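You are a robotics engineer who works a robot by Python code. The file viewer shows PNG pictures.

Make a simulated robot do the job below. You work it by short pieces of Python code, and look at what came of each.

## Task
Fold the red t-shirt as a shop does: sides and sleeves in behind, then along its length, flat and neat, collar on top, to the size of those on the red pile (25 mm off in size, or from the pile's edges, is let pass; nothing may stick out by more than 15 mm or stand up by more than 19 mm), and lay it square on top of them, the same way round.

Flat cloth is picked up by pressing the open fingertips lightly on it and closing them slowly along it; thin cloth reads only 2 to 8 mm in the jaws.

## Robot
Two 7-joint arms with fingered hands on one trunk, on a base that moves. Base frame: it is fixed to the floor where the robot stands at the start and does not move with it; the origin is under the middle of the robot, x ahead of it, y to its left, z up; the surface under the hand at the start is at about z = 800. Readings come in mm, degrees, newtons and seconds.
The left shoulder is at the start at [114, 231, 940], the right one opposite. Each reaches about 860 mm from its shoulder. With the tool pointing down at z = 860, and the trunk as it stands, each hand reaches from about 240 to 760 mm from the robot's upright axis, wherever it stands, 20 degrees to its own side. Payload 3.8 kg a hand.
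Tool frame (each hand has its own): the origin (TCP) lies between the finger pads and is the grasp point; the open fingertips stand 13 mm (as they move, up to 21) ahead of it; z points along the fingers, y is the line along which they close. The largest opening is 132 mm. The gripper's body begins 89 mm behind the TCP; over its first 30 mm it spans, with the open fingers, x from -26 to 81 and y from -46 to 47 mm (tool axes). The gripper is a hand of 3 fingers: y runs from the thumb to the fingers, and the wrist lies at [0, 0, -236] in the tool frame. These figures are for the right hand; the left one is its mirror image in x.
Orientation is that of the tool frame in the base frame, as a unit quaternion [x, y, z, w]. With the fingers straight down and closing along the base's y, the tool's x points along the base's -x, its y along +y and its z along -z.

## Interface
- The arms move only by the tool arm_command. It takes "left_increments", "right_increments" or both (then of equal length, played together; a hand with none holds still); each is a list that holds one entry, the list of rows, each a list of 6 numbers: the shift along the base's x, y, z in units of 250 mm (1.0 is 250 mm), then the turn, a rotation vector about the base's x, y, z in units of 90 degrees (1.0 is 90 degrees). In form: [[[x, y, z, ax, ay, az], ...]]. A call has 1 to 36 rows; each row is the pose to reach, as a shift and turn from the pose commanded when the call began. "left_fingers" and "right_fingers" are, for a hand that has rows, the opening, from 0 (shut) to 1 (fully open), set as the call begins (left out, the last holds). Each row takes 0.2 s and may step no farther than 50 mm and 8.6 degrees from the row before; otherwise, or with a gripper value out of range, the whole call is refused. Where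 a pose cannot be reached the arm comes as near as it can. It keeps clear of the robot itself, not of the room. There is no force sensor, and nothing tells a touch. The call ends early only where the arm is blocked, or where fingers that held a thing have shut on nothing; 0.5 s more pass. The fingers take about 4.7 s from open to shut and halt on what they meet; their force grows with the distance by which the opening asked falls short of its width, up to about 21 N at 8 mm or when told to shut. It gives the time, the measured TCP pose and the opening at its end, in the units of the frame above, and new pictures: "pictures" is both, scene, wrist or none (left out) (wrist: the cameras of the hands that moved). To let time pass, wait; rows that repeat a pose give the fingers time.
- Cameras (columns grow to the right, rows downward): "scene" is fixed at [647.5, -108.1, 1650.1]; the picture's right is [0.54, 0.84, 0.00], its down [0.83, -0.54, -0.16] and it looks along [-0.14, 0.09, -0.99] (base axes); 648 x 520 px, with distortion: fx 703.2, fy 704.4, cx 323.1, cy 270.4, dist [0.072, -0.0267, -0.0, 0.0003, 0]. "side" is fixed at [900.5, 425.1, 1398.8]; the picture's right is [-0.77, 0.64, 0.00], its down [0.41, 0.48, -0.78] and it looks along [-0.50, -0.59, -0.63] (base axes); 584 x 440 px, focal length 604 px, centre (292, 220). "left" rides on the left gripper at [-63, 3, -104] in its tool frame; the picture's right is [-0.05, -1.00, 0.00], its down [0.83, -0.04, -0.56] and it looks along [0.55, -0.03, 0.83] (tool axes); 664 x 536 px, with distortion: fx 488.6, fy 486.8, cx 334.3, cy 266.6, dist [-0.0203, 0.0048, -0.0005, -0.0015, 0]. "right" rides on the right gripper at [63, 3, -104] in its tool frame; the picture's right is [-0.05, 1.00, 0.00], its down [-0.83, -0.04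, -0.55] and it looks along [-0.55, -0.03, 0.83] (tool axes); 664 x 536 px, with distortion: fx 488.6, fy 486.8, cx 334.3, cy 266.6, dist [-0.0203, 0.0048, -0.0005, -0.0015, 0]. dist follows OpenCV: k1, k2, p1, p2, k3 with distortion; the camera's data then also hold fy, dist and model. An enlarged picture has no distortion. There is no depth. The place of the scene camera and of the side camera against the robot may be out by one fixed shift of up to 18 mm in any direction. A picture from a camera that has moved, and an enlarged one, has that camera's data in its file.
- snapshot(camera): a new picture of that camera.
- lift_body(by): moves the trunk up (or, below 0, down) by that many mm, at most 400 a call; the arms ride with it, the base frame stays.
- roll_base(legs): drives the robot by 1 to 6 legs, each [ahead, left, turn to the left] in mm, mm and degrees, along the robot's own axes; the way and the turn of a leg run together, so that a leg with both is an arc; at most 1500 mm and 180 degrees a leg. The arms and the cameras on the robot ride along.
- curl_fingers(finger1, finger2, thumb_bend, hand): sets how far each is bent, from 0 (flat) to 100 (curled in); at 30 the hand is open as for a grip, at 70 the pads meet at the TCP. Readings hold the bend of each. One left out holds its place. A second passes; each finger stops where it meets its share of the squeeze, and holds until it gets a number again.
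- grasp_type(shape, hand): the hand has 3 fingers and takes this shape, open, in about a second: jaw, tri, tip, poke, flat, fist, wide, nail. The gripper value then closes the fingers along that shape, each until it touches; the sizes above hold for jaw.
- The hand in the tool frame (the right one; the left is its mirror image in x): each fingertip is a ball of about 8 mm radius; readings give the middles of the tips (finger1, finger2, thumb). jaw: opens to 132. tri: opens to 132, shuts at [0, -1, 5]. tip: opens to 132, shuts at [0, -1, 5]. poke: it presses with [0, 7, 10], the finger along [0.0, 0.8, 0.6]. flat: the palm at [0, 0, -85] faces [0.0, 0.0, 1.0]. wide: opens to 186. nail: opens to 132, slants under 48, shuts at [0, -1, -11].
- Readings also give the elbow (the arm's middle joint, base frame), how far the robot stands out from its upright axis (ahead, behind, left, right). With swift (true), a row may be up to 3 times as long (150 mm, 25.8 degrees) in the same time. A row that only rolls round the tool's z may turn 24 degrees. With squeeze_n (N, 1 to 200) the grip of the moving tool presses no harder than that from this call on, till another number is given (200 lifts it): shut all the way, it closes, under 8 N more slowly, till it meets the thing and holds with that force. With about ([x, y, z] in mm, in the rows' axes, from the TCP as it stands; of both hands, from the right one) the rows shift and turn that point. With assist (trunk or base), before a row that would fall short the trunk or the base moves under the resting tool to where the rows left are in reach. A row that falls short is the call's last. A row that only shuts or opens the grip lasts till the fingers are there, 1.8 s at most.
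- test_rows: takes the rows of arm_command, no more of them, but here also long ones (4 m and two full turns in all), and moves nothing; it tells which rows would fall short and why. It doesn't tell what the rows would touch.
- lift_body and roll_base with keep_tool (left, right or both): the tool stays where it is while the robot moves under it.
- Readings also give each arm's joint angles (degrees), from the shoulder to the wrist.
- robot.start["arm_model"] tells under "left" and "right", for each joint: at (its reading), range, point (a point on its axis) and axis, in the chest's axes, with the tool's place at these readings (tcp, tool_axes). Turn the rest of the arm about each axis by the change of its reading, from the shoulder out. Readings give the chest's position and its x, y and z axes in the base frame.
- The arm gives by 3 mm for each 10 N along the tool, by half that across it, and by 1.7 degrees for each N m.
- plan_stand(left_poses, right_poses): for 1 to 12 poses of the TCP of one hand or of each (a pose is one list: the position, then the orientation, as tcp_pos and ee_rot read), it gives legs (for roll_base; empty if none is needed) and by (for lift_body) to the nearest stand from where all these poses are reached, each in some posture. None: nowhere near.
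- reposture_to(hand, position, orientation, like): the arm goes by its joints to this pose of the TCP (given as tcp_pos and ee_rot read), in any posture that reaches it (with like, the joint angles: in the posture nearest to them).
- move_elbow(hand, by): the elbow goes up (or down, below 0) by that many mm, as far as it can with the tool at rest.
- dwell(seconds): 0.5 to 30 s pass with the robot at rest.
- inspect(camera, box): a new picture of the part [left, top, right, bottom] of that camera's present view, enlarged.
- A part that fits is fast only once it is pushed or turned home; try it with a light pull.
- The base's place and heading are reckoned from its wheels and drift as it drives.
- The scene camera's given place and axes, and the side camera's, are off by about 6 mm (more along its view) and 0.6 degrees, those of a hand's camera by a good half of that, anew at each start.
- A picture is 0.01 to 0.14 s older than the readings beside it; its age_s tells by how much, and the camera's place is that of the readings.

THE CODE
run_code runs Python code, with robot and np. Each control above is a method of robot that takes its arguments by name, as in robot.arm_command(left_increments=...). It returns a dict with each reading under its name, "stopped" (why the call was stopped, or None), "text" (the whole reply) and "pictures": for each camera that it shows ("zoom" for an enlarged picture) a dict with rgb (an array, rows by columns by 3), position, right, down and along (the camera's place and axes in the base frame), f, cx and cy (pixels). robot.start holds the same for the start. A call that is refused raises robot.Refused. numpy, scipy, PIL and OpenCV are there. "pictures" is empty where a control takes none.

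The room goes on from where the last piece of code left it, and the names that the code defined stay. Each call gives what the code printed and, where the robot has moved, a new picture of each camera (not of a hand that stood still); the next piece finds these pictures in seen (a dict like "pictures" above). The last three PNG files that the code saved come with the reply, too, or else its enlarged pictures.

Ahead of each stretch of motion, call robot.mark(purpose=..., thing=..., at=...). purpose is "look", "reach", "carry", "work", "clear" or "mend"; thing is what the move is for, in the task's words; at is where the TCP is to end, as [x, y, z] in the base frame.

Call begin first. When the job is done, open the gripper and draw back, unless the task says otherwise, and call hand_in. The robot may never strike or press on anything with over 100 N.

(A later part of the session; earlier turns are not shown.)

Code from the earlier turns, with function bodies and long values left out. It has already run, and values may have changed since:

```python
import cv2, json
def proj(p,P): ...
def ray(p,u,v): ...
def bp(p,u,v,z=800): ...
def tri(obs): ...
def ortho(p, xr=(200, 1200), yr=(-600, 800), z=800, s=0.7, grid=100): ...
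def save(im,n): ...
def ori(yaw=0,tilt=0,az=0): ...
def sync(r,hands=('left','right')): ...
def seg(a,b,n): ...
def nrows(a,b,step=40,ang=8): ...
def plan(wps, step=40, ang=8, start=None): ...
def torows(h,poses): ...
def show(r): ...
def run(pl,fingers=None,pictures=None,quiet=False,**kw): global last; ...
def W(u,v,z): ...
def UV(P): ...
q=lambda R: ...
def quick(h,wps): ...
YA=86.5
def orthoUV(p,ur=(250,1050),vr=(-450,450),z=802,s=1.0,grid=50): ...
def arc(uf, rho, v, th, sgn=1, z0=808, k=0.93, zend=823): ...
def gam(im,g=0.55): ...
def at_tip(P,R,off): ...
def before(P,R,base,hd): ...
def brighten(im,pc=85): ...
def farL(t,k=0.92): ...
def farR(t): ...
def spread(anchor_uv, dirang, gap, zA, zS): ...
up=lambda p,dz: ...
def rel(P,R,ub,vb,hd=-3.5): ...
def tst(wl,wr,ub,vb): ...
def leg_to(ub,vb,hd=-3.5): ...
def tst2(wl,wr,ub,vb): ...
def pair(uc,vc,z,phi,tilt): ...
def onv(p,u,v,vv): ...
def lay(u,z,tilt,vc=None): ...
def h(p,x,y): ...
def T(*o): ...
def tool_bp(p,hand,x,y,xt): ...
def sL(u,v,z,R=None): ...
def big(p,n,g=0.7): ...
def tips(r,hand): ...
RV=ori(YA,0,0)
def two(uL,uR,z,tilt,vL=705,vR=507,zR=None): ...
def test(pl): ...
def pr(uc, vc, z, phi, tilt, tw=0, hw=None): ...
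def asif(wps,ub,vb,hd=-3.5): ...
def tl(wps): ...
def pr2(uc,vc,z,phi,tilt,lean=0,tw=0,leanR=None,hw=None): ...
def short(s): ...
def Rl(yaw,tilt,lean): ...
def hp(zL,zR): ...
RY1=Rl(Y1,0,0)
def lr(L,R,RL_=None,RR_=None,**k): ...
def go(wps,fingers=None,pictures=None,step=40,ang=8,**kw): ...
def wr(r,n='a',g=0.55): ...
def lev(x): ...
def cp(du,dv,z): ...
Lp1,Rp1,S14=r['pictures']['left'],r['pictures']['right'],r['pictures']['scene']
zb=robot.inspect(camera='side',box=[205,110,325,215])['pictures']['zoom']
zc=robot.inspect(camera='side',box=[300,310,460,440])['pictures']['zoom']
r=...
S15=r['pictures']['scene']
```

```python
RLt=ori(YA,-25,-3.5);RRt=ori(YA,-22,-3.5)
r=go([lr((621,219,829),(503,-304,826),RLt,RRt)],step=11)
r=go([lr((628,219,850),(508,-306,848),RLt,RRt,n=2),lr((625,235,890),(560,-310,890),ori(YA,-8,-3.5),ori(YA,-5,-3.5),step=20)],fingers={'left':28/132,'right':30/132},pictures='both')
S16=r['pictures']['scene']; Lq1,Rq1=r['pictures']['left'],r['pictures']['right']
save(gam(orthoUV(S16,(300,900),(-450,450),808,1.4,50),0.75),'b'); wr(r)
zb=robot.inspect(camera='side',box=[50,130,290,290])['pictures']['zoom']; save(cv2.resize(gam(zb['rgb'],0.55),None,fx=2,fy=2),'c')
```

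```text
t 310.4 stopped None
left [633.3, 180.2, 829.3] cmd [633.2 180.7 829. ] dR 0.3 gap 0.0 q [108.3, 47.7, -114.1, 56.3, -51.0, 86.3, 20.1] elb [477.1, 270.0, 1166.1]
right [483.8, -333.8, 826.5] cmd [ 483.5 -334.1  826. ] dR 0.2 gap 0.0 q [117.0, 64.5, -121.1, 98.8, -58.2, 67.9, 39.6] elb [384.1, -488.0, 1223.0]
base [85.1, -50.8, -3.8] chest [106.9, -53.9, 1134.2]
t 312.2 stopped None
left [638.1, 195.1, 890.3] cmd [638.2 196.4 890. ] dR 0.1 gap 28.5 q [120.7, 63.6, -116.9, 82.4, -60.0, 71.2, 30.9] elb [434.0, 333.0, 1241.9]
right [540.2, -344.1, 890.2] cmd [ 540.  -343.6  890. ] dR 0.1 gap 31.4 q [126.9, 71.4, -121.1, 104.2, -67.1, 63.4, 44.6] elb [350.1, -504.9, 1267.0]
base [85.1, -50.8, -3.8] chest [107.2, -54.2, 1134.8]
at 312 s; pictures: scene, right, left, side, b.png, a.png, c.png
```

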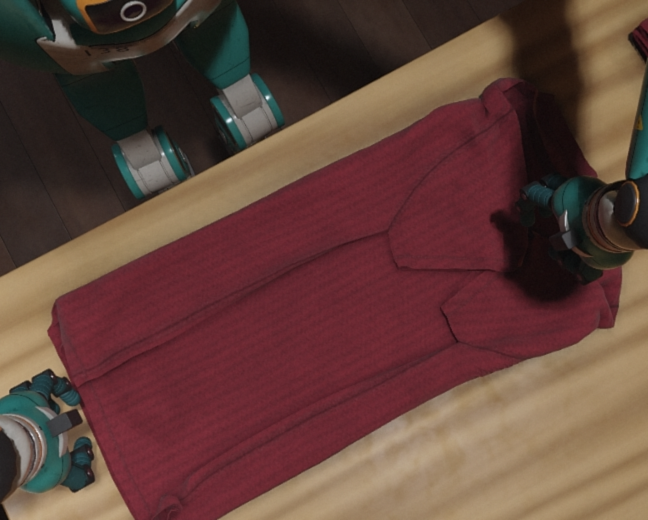

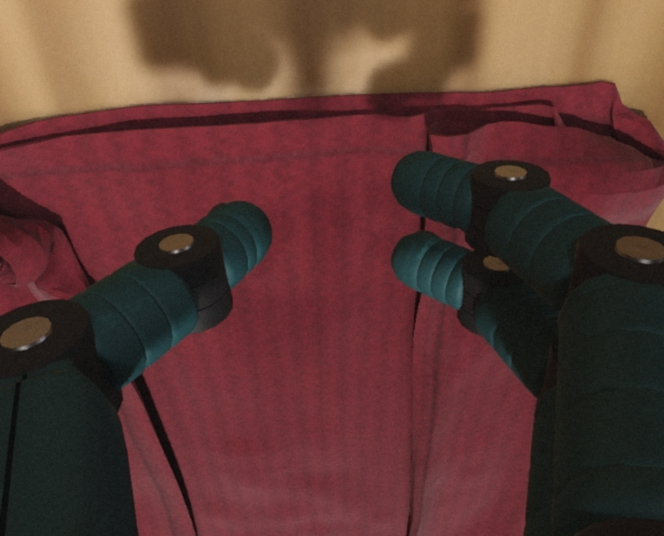

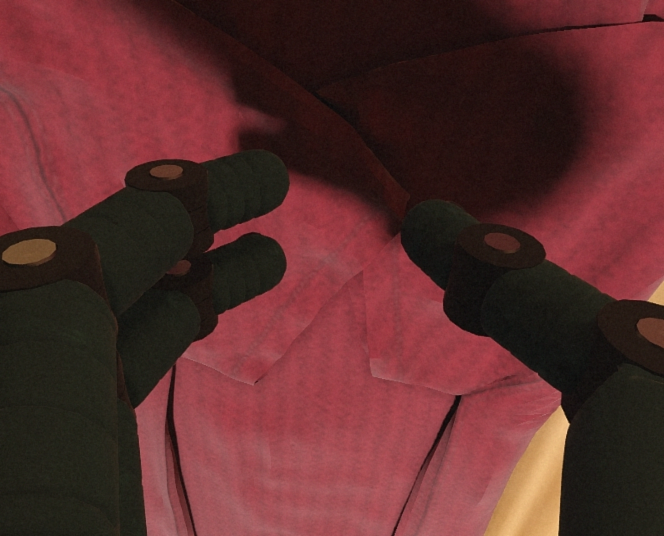

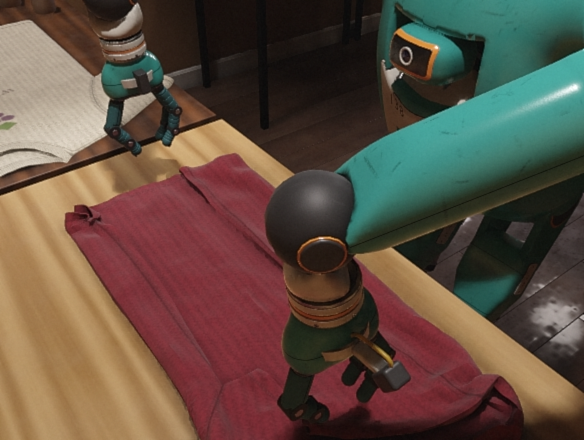

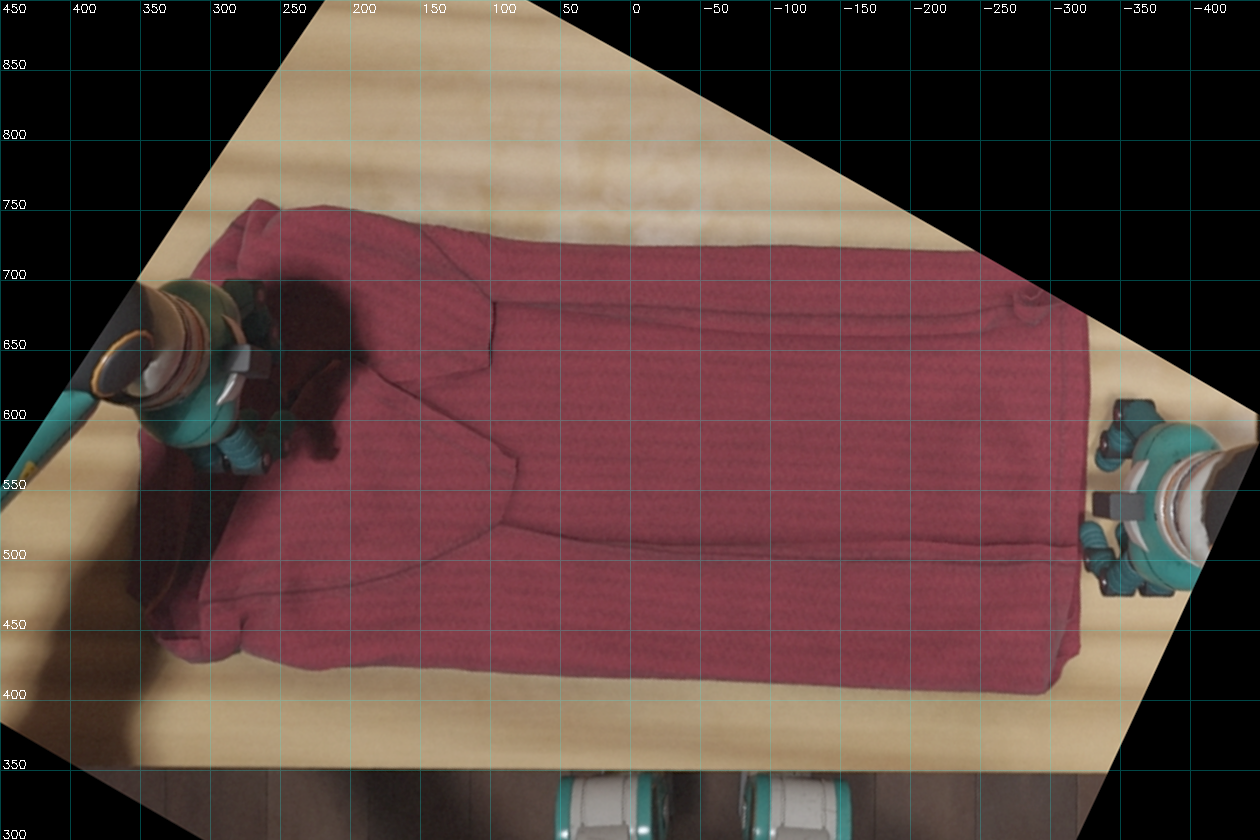

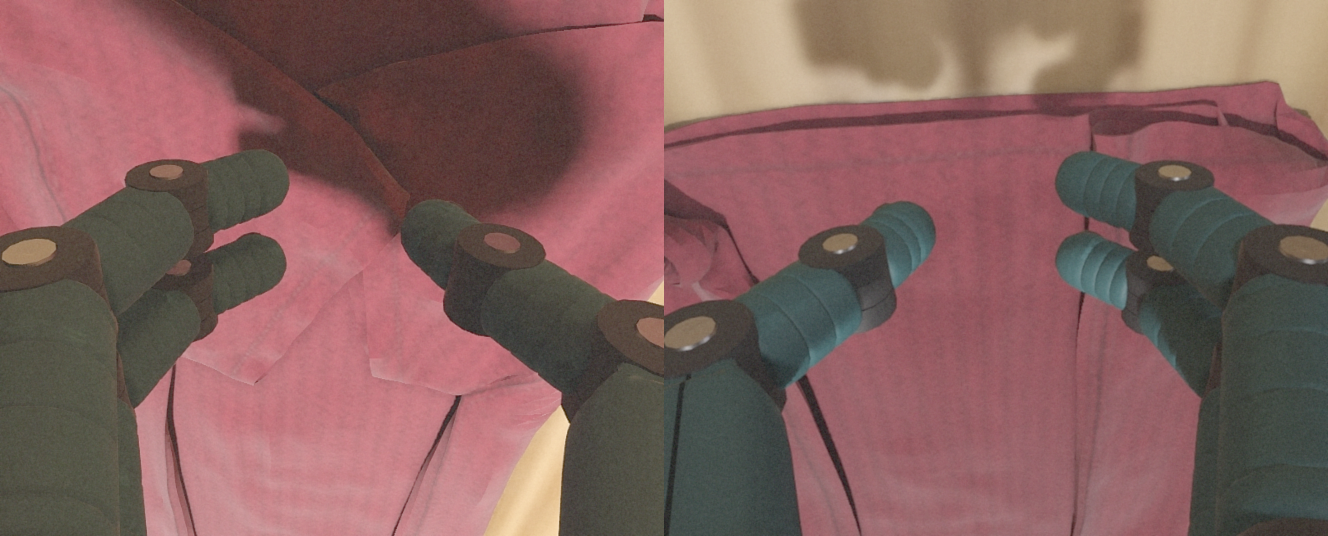

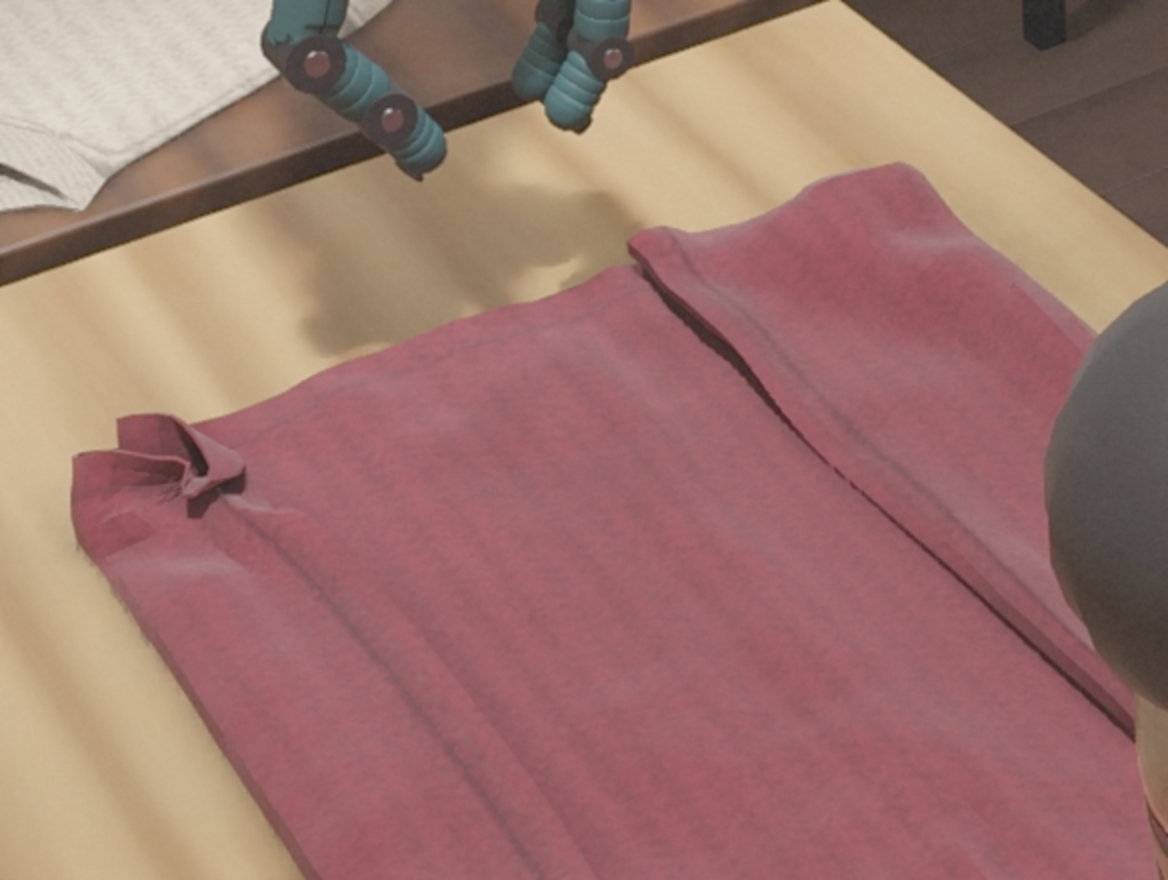

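```python
robot.mark(purpose='mend',thing='red t-shirt, far sleeve and far hem corner',at=[float(x) for x in W(650,260,819)])
RLs=ori(19,0,0)
r=go([lr((650,260,856),(690,-290,868),RLs,RV)],fingers={'left':30/132,'right':36/132},step=25,pictures='both')
Lr1,Rr1=r['pictures']['left'],r['pictures']['right']
print(tips(r,'left'),tips(r,'right')); wr(r)
save(np.hstack([gam(orthoUV(Lr1,(580,740),(190,330),808,4.5,20),0.5),gam(orthoUV(Rr1,(620,780),(-360,-220),815,4.5,20),0.55)]),'b')
zb=robot.inspect(camera='side',box=[45,140,145,250])['pictures']['zoom']; Zt=zb; save(cv2.resize(gam(zb['rgb'],0.55),None,fx=1.6,fy=1.6),'c')
```

```text
t 314.5 stopped None
left [665.0, 219.1, 856.6] cmd [664.7 219.8 856. ] dR 0.2 gap 29.6 q [111.8, 66.8, -109.5, 83.0, -71.2, 64.3, -34.9] elb [427.0, 356.9, 1212.9]
right [670.8, -331.9, 868.4] cmd [ 671.  -331.6  868. ] dR 0.2 gap 36.3 q [116.2, 54.1, -114.2, 71.6, -62.9, 64.9, 31.8] elb [416.1, -438.9, 1219.0]
base [85.1, -50.8, -3.8] chest [105.6, -54.1, 1136.6]
[array([653. , 286.3, 851.7]), array([630.2, 274.9, 851.9]), array([659.7, 237.2, 852.7])] [array([ 663.7, -303.1,  863.5]), array([ 663.6, -278.5,  863.6]), array([ 716.7, -290.6,  864.9])]
at 314 s; pictures: scene, right, left, side, a.png, b.png, c.png
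```

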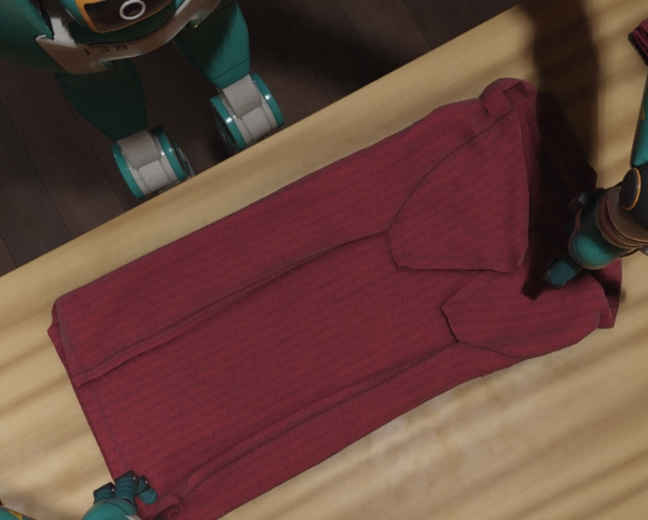

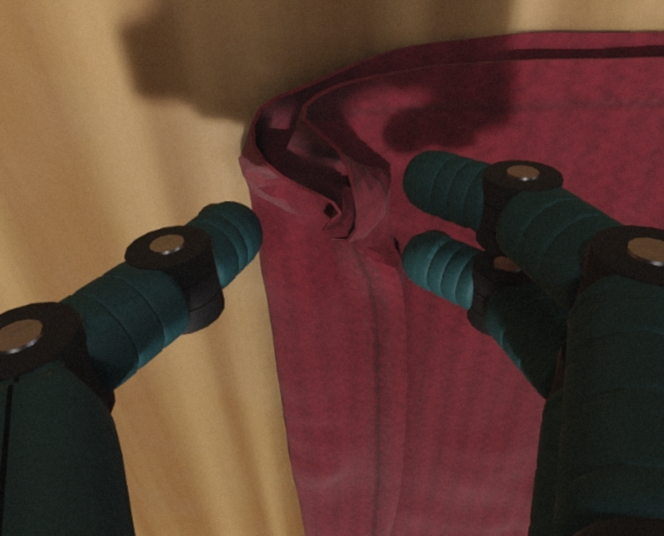

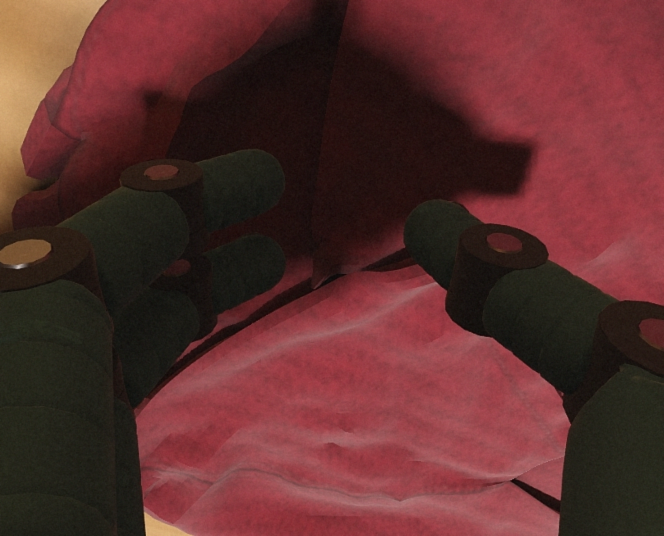

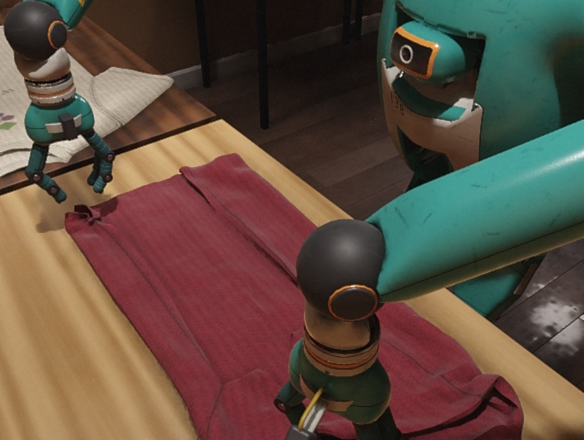

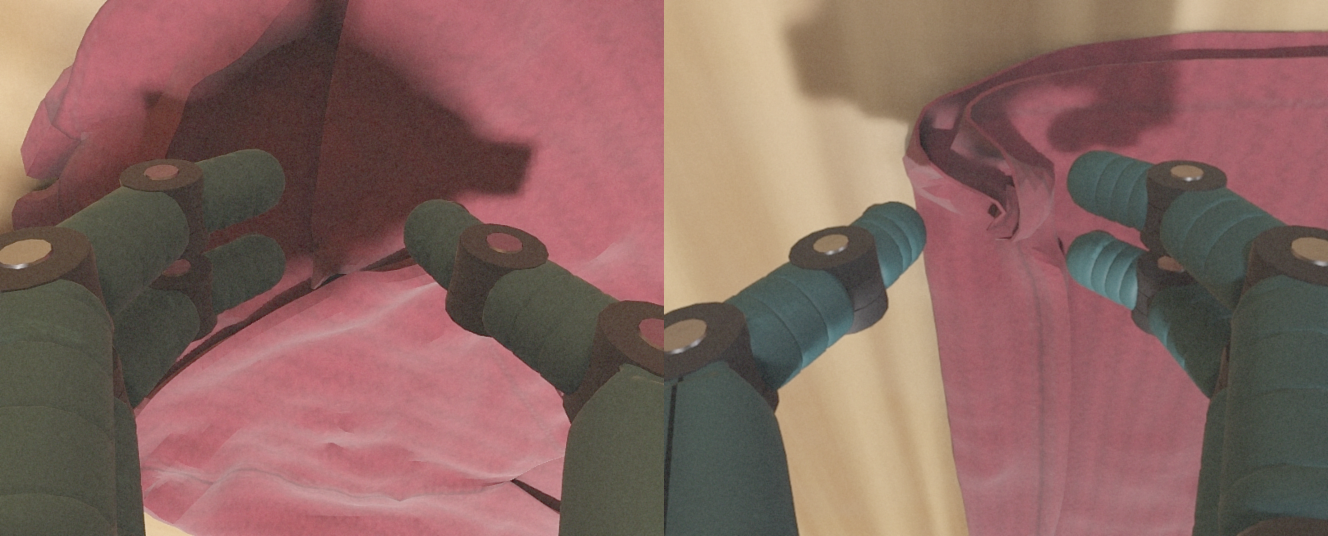

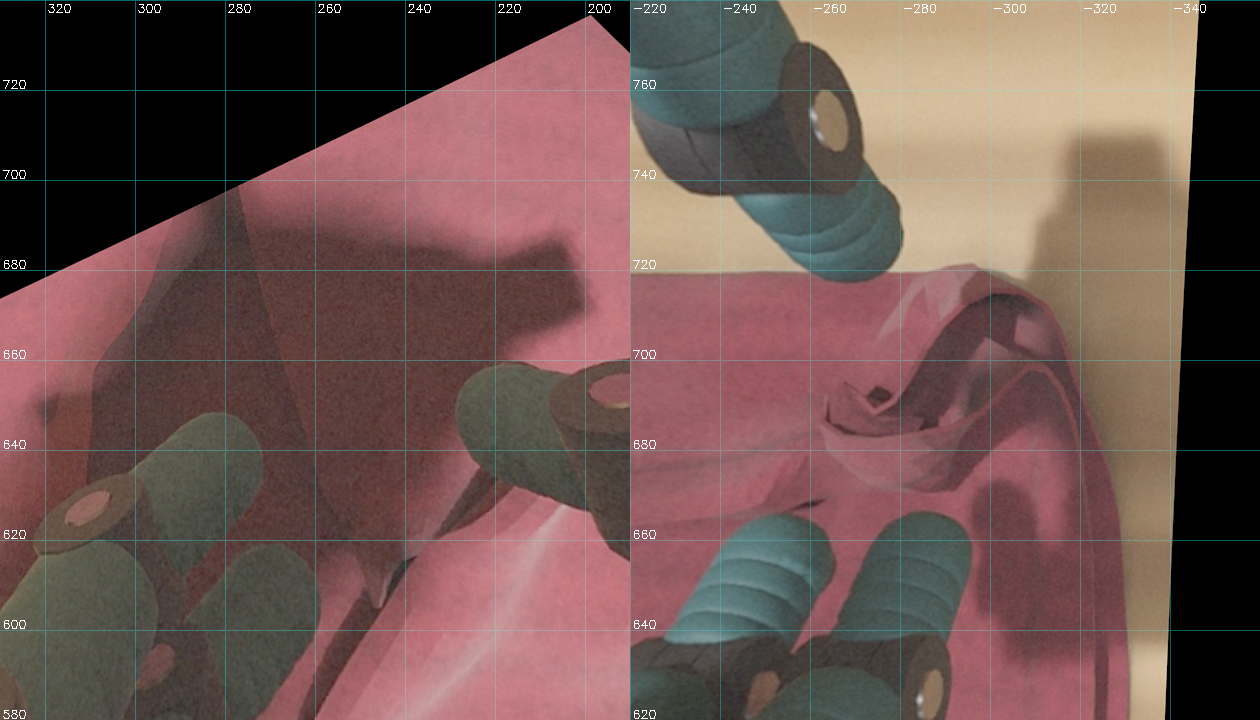

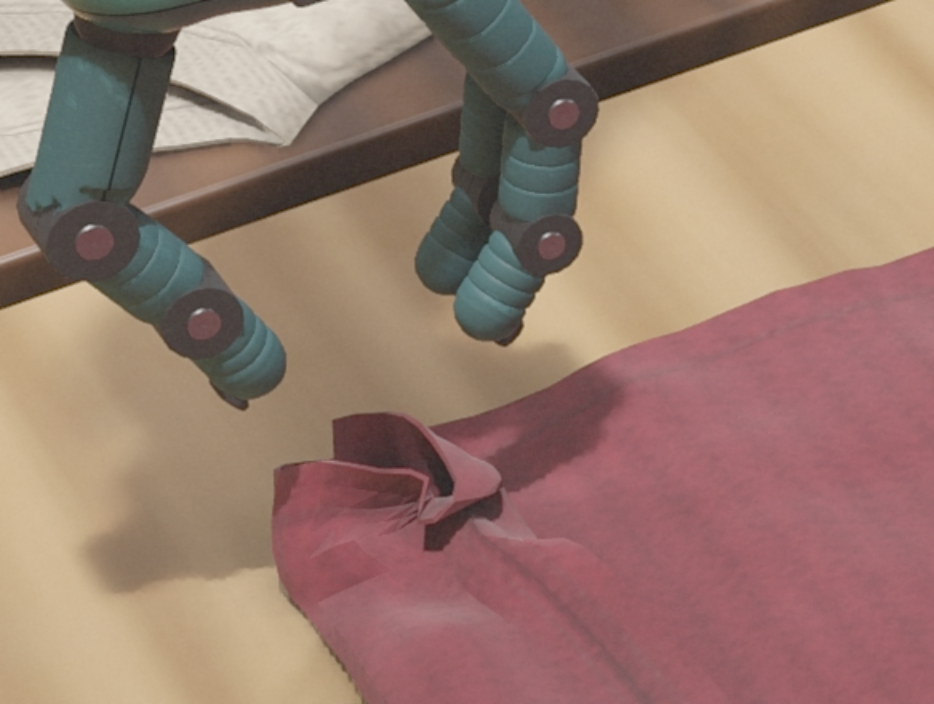

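```python
RLs=ori(12.5,3.5,102.5)
r=go([lr((642,252,830),(686,-280,842),RLs,RV),lr((642,252,818.2),(686,-280,824.5),RLs,RV,n=2)],step=25,fingers={'right':28/132})
print(tips(r,'left'),tips(r,'right'))
r=go([lr((646,238.5,818.2),(686,-280,824.5),RLs,RV,n=5),lr((646,238.5,818.4),(686,-280,824.5),RLs,RV,n=2)],fingers={'left':0,'right':0})
r=go([lr((668,242,885),(680,-296,858),RLs,RV)],step=14,pictures='both')
print(r['left_fingertips'],r['right_fingertips']); wr(r)
zb=robot.inspect(camera='side',box=[45,140,145,250])['pictures']['zoom']
S17=r['pictures']['scene']
save(np.hstack([cv2.resize(gam(zb['rgb'],0.55),(760,600)),gam(orthoUV(S17,(400,800),(0,400),808,1.5,50),0.6)]),'b')
```

```text
t 315.7 stopped None
left [656.2, 211.8, 819.0] cmd [656.2 212.3 818.2] dR 0.3 gap 30.0 q [109.1, 63.3, -110.7, 83.5, -75.2, 62.5, -36.9] elb [438.9, 344.0, 1196.1]
right [667.7, -321.9, 824.6] cmd [ 667.6 -321.4  824.5] dR 0.2 gap 27.4 q [113.2, 51.1, -116.2, 71.2, -63.4, 59.9, 33.3] elb [425.1, -430.0, 1199.1]
base [85.1, -50.8, -3.8] chest [105.7, -54.1, 1136.2]
[array([647.7, 278.3, 815.5]), array([623.8, 269.5, 815.7]), array([648.6, 228.7, 813.7])] [array([ 664.7, -292.3,  819.4]), array([ 665.4, -268.6,  819.8]), array([ 709.2, -280.1,  820.8])]
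t 317.7 stopped None
left [659.3, 198.4, 819.3] cmd [659.4 198.6 818.4] dR 0.3 gap 0.0 q [110.6, 61.3, -112.2, 82.7, -73.9, 62.1, -36.0] elb [445.1, 333.2, 1198.2]
right [667.8, -321.8, 824.9] cmd [ 667.6 -321.4  824.5] dR 0.2 gap 0.0 q [113.5, 51.2, -116.2, 71.5, -63.4, 59.9, 33.4] elb [425.1, -430.0, 1199.1]
base [85.1, -50.8, -3.8] chest [106.3, -54.1, 1135.4]
t 319.6 stopped None
left [681.6, 200.5, 885.6] cmd [681.5 200.8 885. ] dR 0.2 gap 0.0 q [115.3, 62.1, -109.0, 78.0, -70.3, 70.7, -40.6] elb [442.2, 330.1, 1221.0]
right [660.0, -337.2, 858.2] cmd [ 660.7 -337.   858. ] dR 0.2 gap 0.0 q [116.8, 55.8, -116.0, 75.3, -63.5, 62.5, 33.0] elb [412.0, -448.1, 1220.0]
base [85.1, -50.8, -3.8] chest [106.3, -54.1, 1135.4]
[[-12.3, 5.1, 6.3], [12.0, -3.2, 2.5], [-0.3, -5.9, 4.7]] [[12.3, 7.0, 5.6], [-11.9, 3.8, 6.0], [-0.1, -6.5, 5.2]]
at 320 s; pictures: scene, right, left, side, a.png, b.png
```

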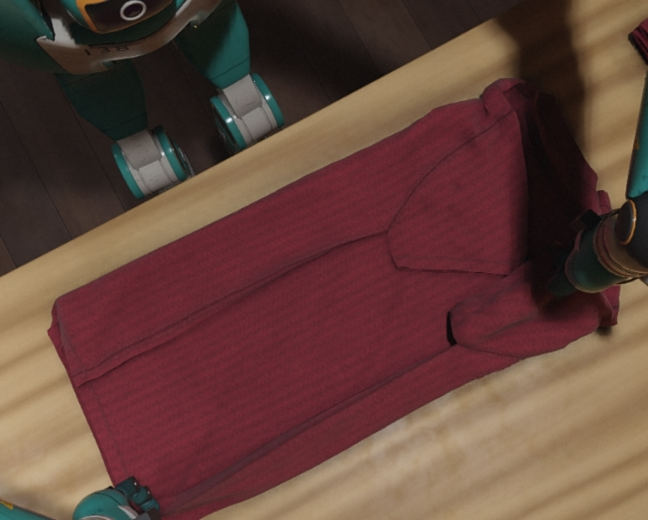

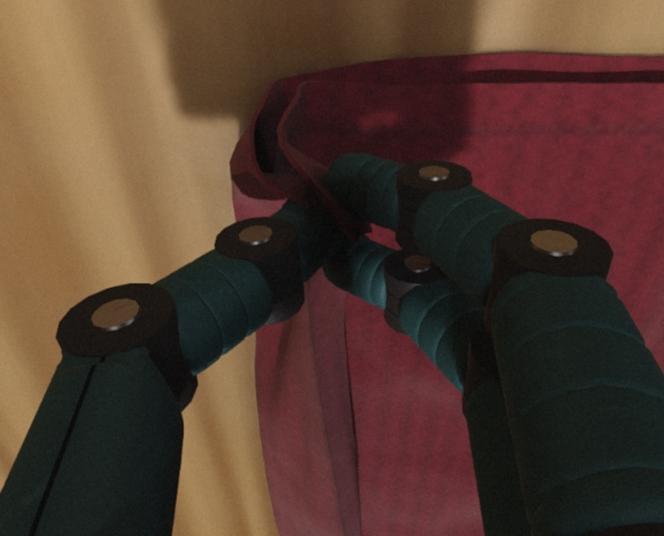

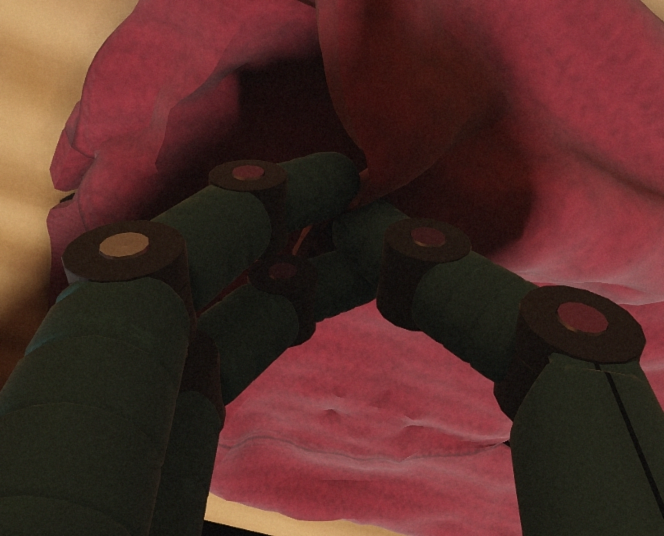

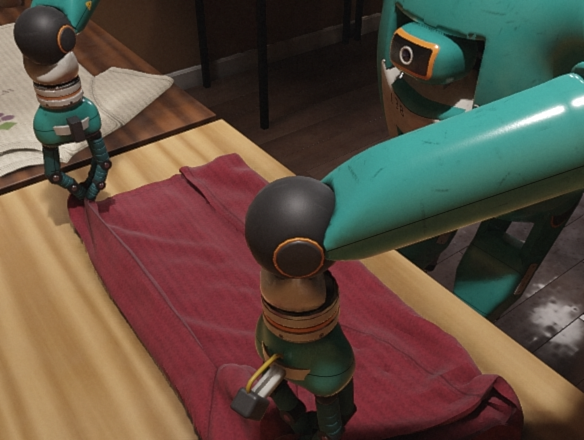

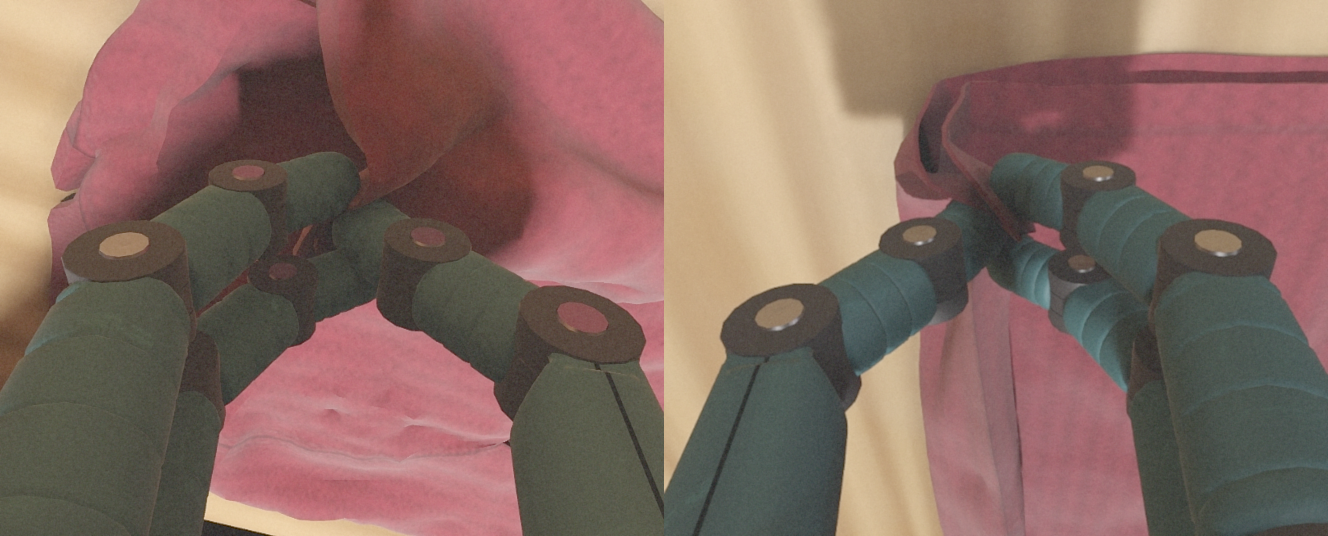

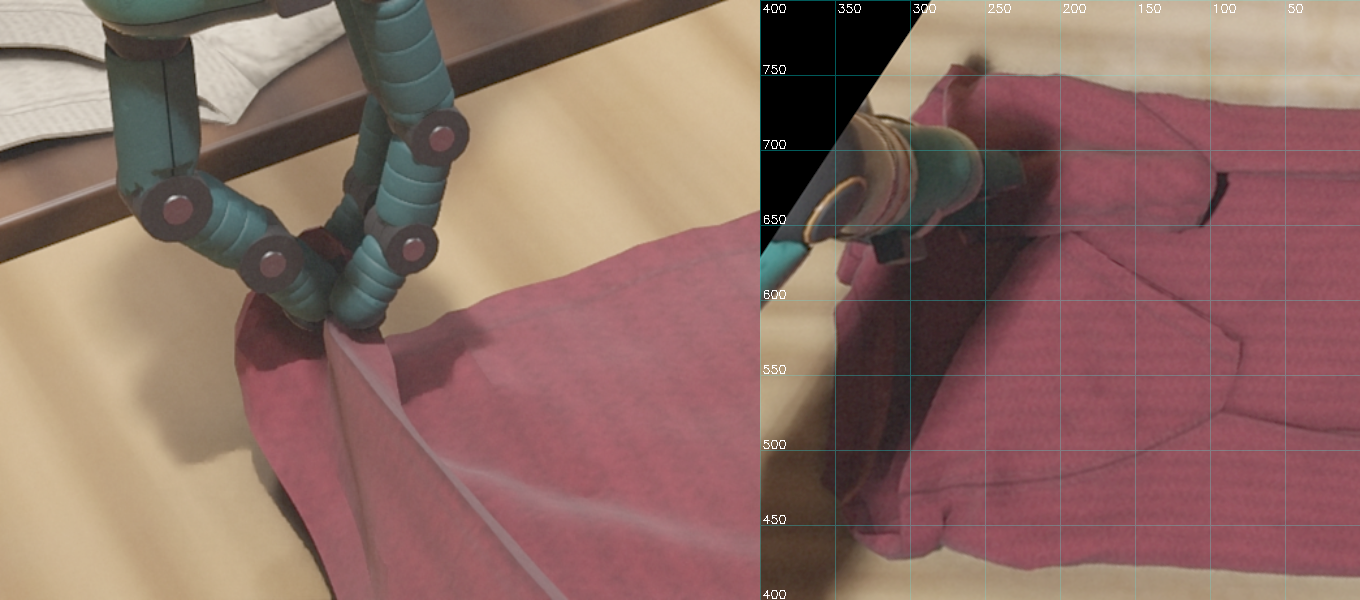

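```python
robot.mark(purpose='work',thing='red t-shirt, far side and sleeve folded in',at=[float(x) for x in W(540,226,830)])
r=go([lr((660,240,905),(672,-293,860),RLs,RV),lr((600,234,902),(640,-294,862),ori(16,-8,-3.5),ori(YA,6,-3.5)),lr((548,228,858),(612,-299,848),ori(19,-15,-3.5),ori(YA,15,-3.5))],step=18,pictures='both')
S18=r['pictures']['scene']; print(r['left_fingertips'],r['right_fingertips'])
save(gam(orthoUV(S18,(300,900),(-450,450),808,1.4,50),0.75),'b'); wr(r)
```

```text
t 322.7 stopped None
left [560.8, 194.1, 858.3] cmd [560.9 194.1 858. ] dR 0.3 gap 0.0 q [114.9, 69.2, -111.8, 95.9, -64.5, 72.7, -28.1] elb [420.1, 363.9, 1222.7]
right [592.6, -336.2, 848.4] cmd [ 592.6 -335.8  848. ] dR 0.2 gap 0.0 q [124.1, 69.5, -124.7, 110.4, -95.7, 44.9, 66.8] elb [360.0, -502.1, 1254.1]
base [85.1, -50.8, -3.8] chest [106.9, -54.2, 1134.4]
[[-12.3, 5.1, 6.3], [12.0, -3.2, 2.5], [-0.3, -5.9, 4.7]] [[12.3, 7.0, 5.6], [-11.9, 3.8, 6.0], [-0.1, -6.5, 5.2]]
at 323 s; pictures: scene, right, left, side, b.png, a.png
```

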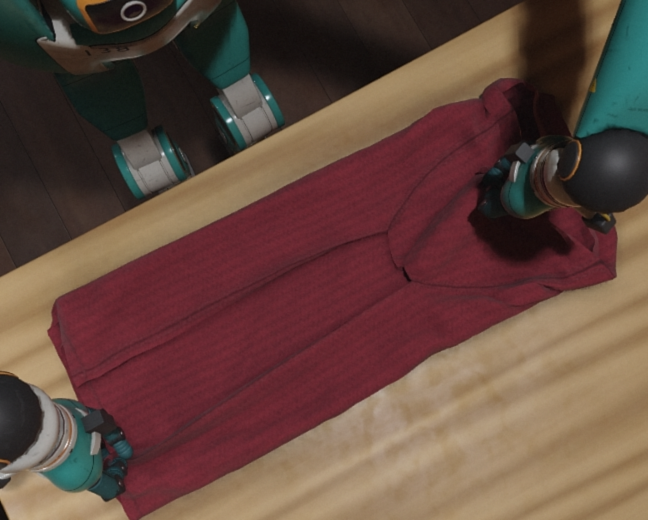

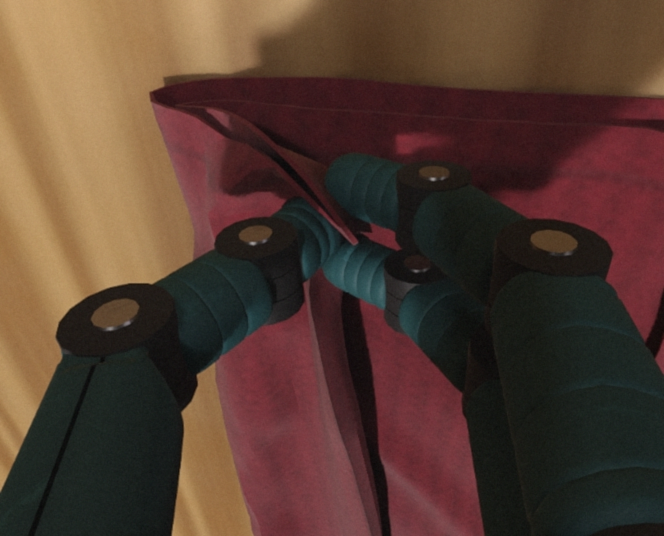

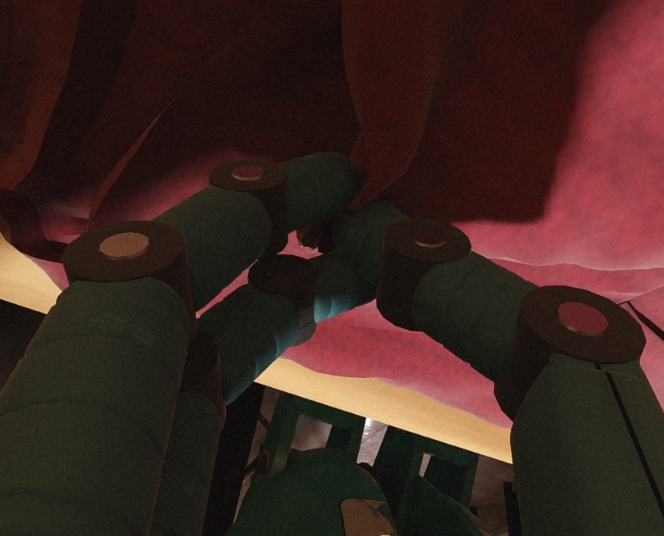

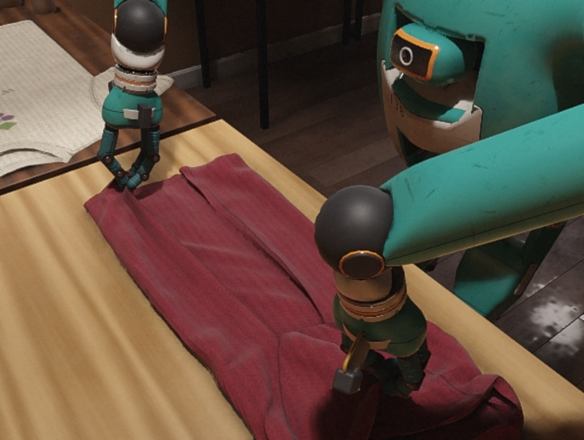

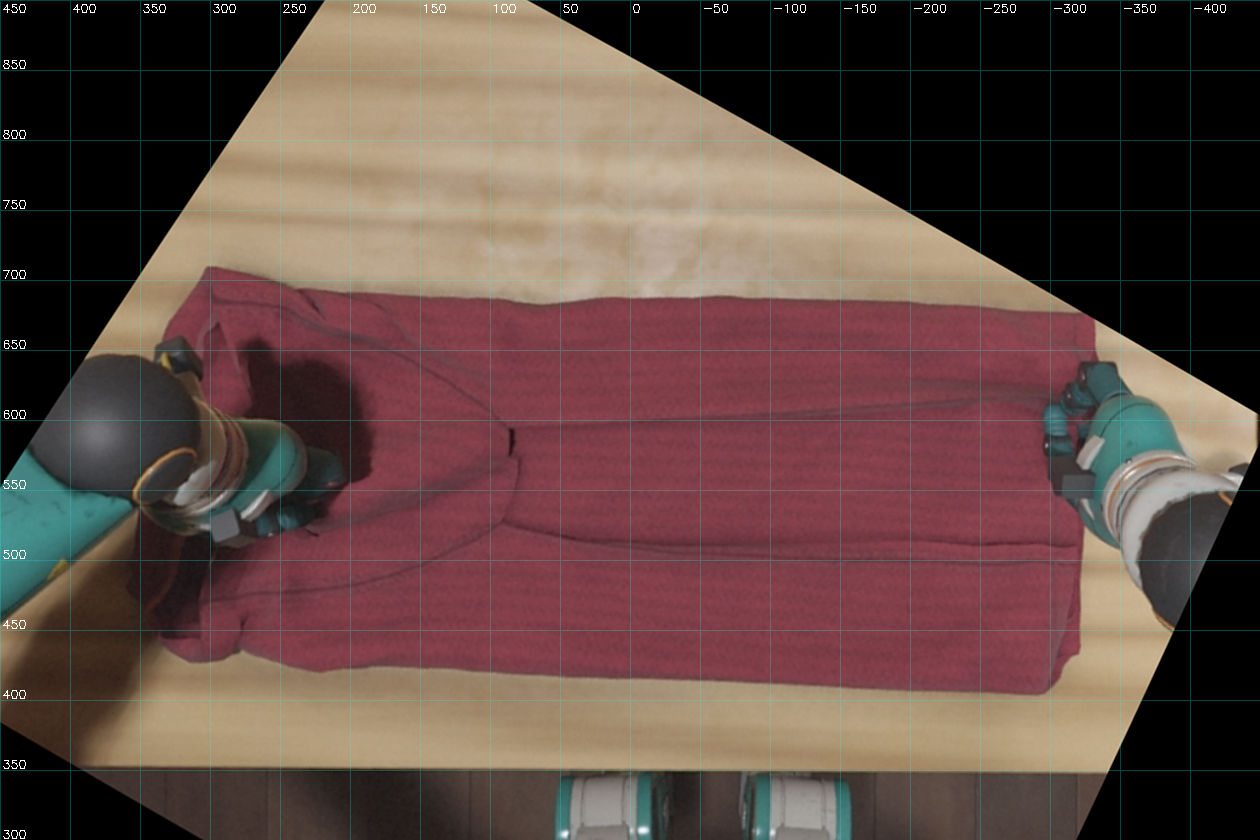

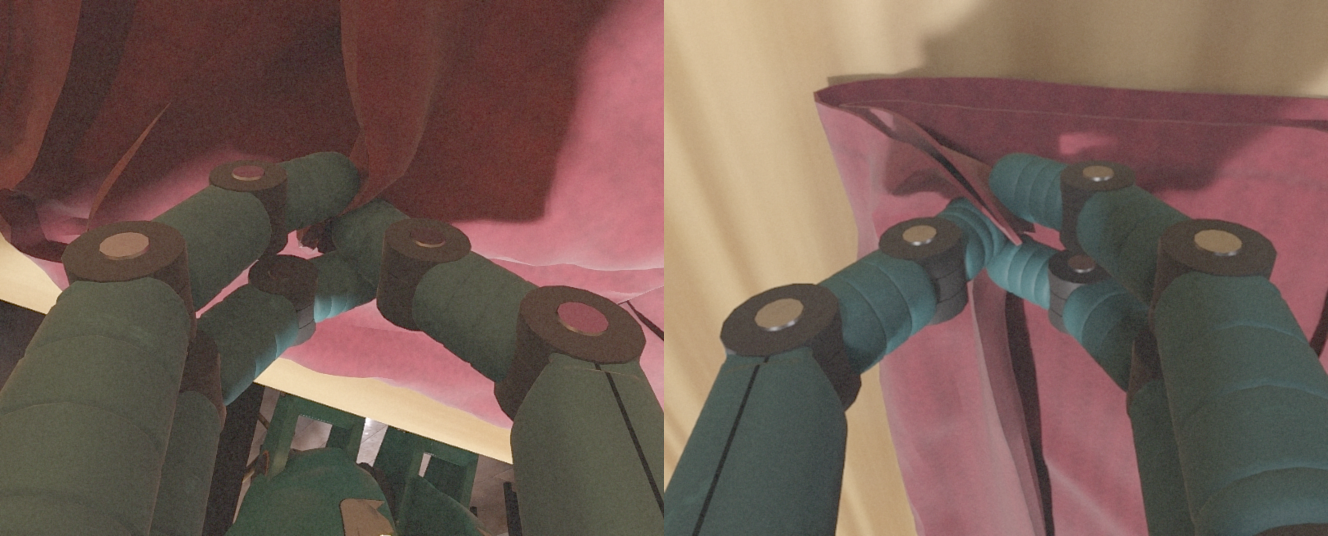

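```python
RLu=ori(19,-12,-3.5);RRu=ori(YA,22,-3.5)
r=go([lr((550,230,831),(610,-298,826),RLu,RRu)],step=10)
r=go([lr((548,231,856),(604,-300,850),RLu,RRu,n=2),lr((560,345,900),(560,-345,895),ori(40,0,0),ori(YA,5,-3.5),step=25)],fingers={'left':28/132,'right':30/132},pictures='both')
S19=r['pictures']['scene']; Ls1,Rs1=r['pictures']['left'],r['pictures']['right']
save(gam(orthoUV(S19,(350,780),(-380,420),808,1.7,50),0.7),'b'); wr(r)
zb=robot.inspect(camera='side',box=[70,130,540,440])['pictures']['zoom']; save(cv2.resize(gam(zb['rgb'],0.6),None,fx=2.2,fy=2.2),'c')
```

```text
t 323.8 stopped None
left [562.6, 195.8, 831.0] cmd [563. 196. 831.] dR 0.1 gap 0.0 q [112.9, 69.1, -113.3, 97.5, -68.0, 66.9, -26.7] elb [420.8, 365.9, 1214.0]
right [590.6, -334.4, 826.1] cmd [ 590.7 -334.7  826. ] dR 0.1 gap 0.0 q [117.7, 71.1, -121.6, 115.6, -115.7, 44.4, 82.1] elb [357.0, -514.0, 1231.0]
base [85.1, -50.8, -3.8] chest [107.0, -54.2, 1134.5]
t 325.9 stopped None
left [580.4, 310.9, 900.4] cmd [580.  310.2 900. ] dR 0.3 gap 29.6 q [118.8, 89.8, -113.9, 102.1, -75.0, 67.3, -16.9] elb [330.9, 439.0, 1244.0]
right [537.0, -379.0, 895.4] cmd [ 537.9 -378.5  895. ] dR 0.3 gap 30.7 q [126.4, 81.5, -120.3, 113.0, -80.5, 58.7, 49.4] elb [306.0, -541.8, 1265.0]
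base [85.1, -50.8, -3.8] chest [105.9, -54.2, 1136.8]
at 326 s; pictures: scene, right, left, side, b.png, a.png, c.png
```

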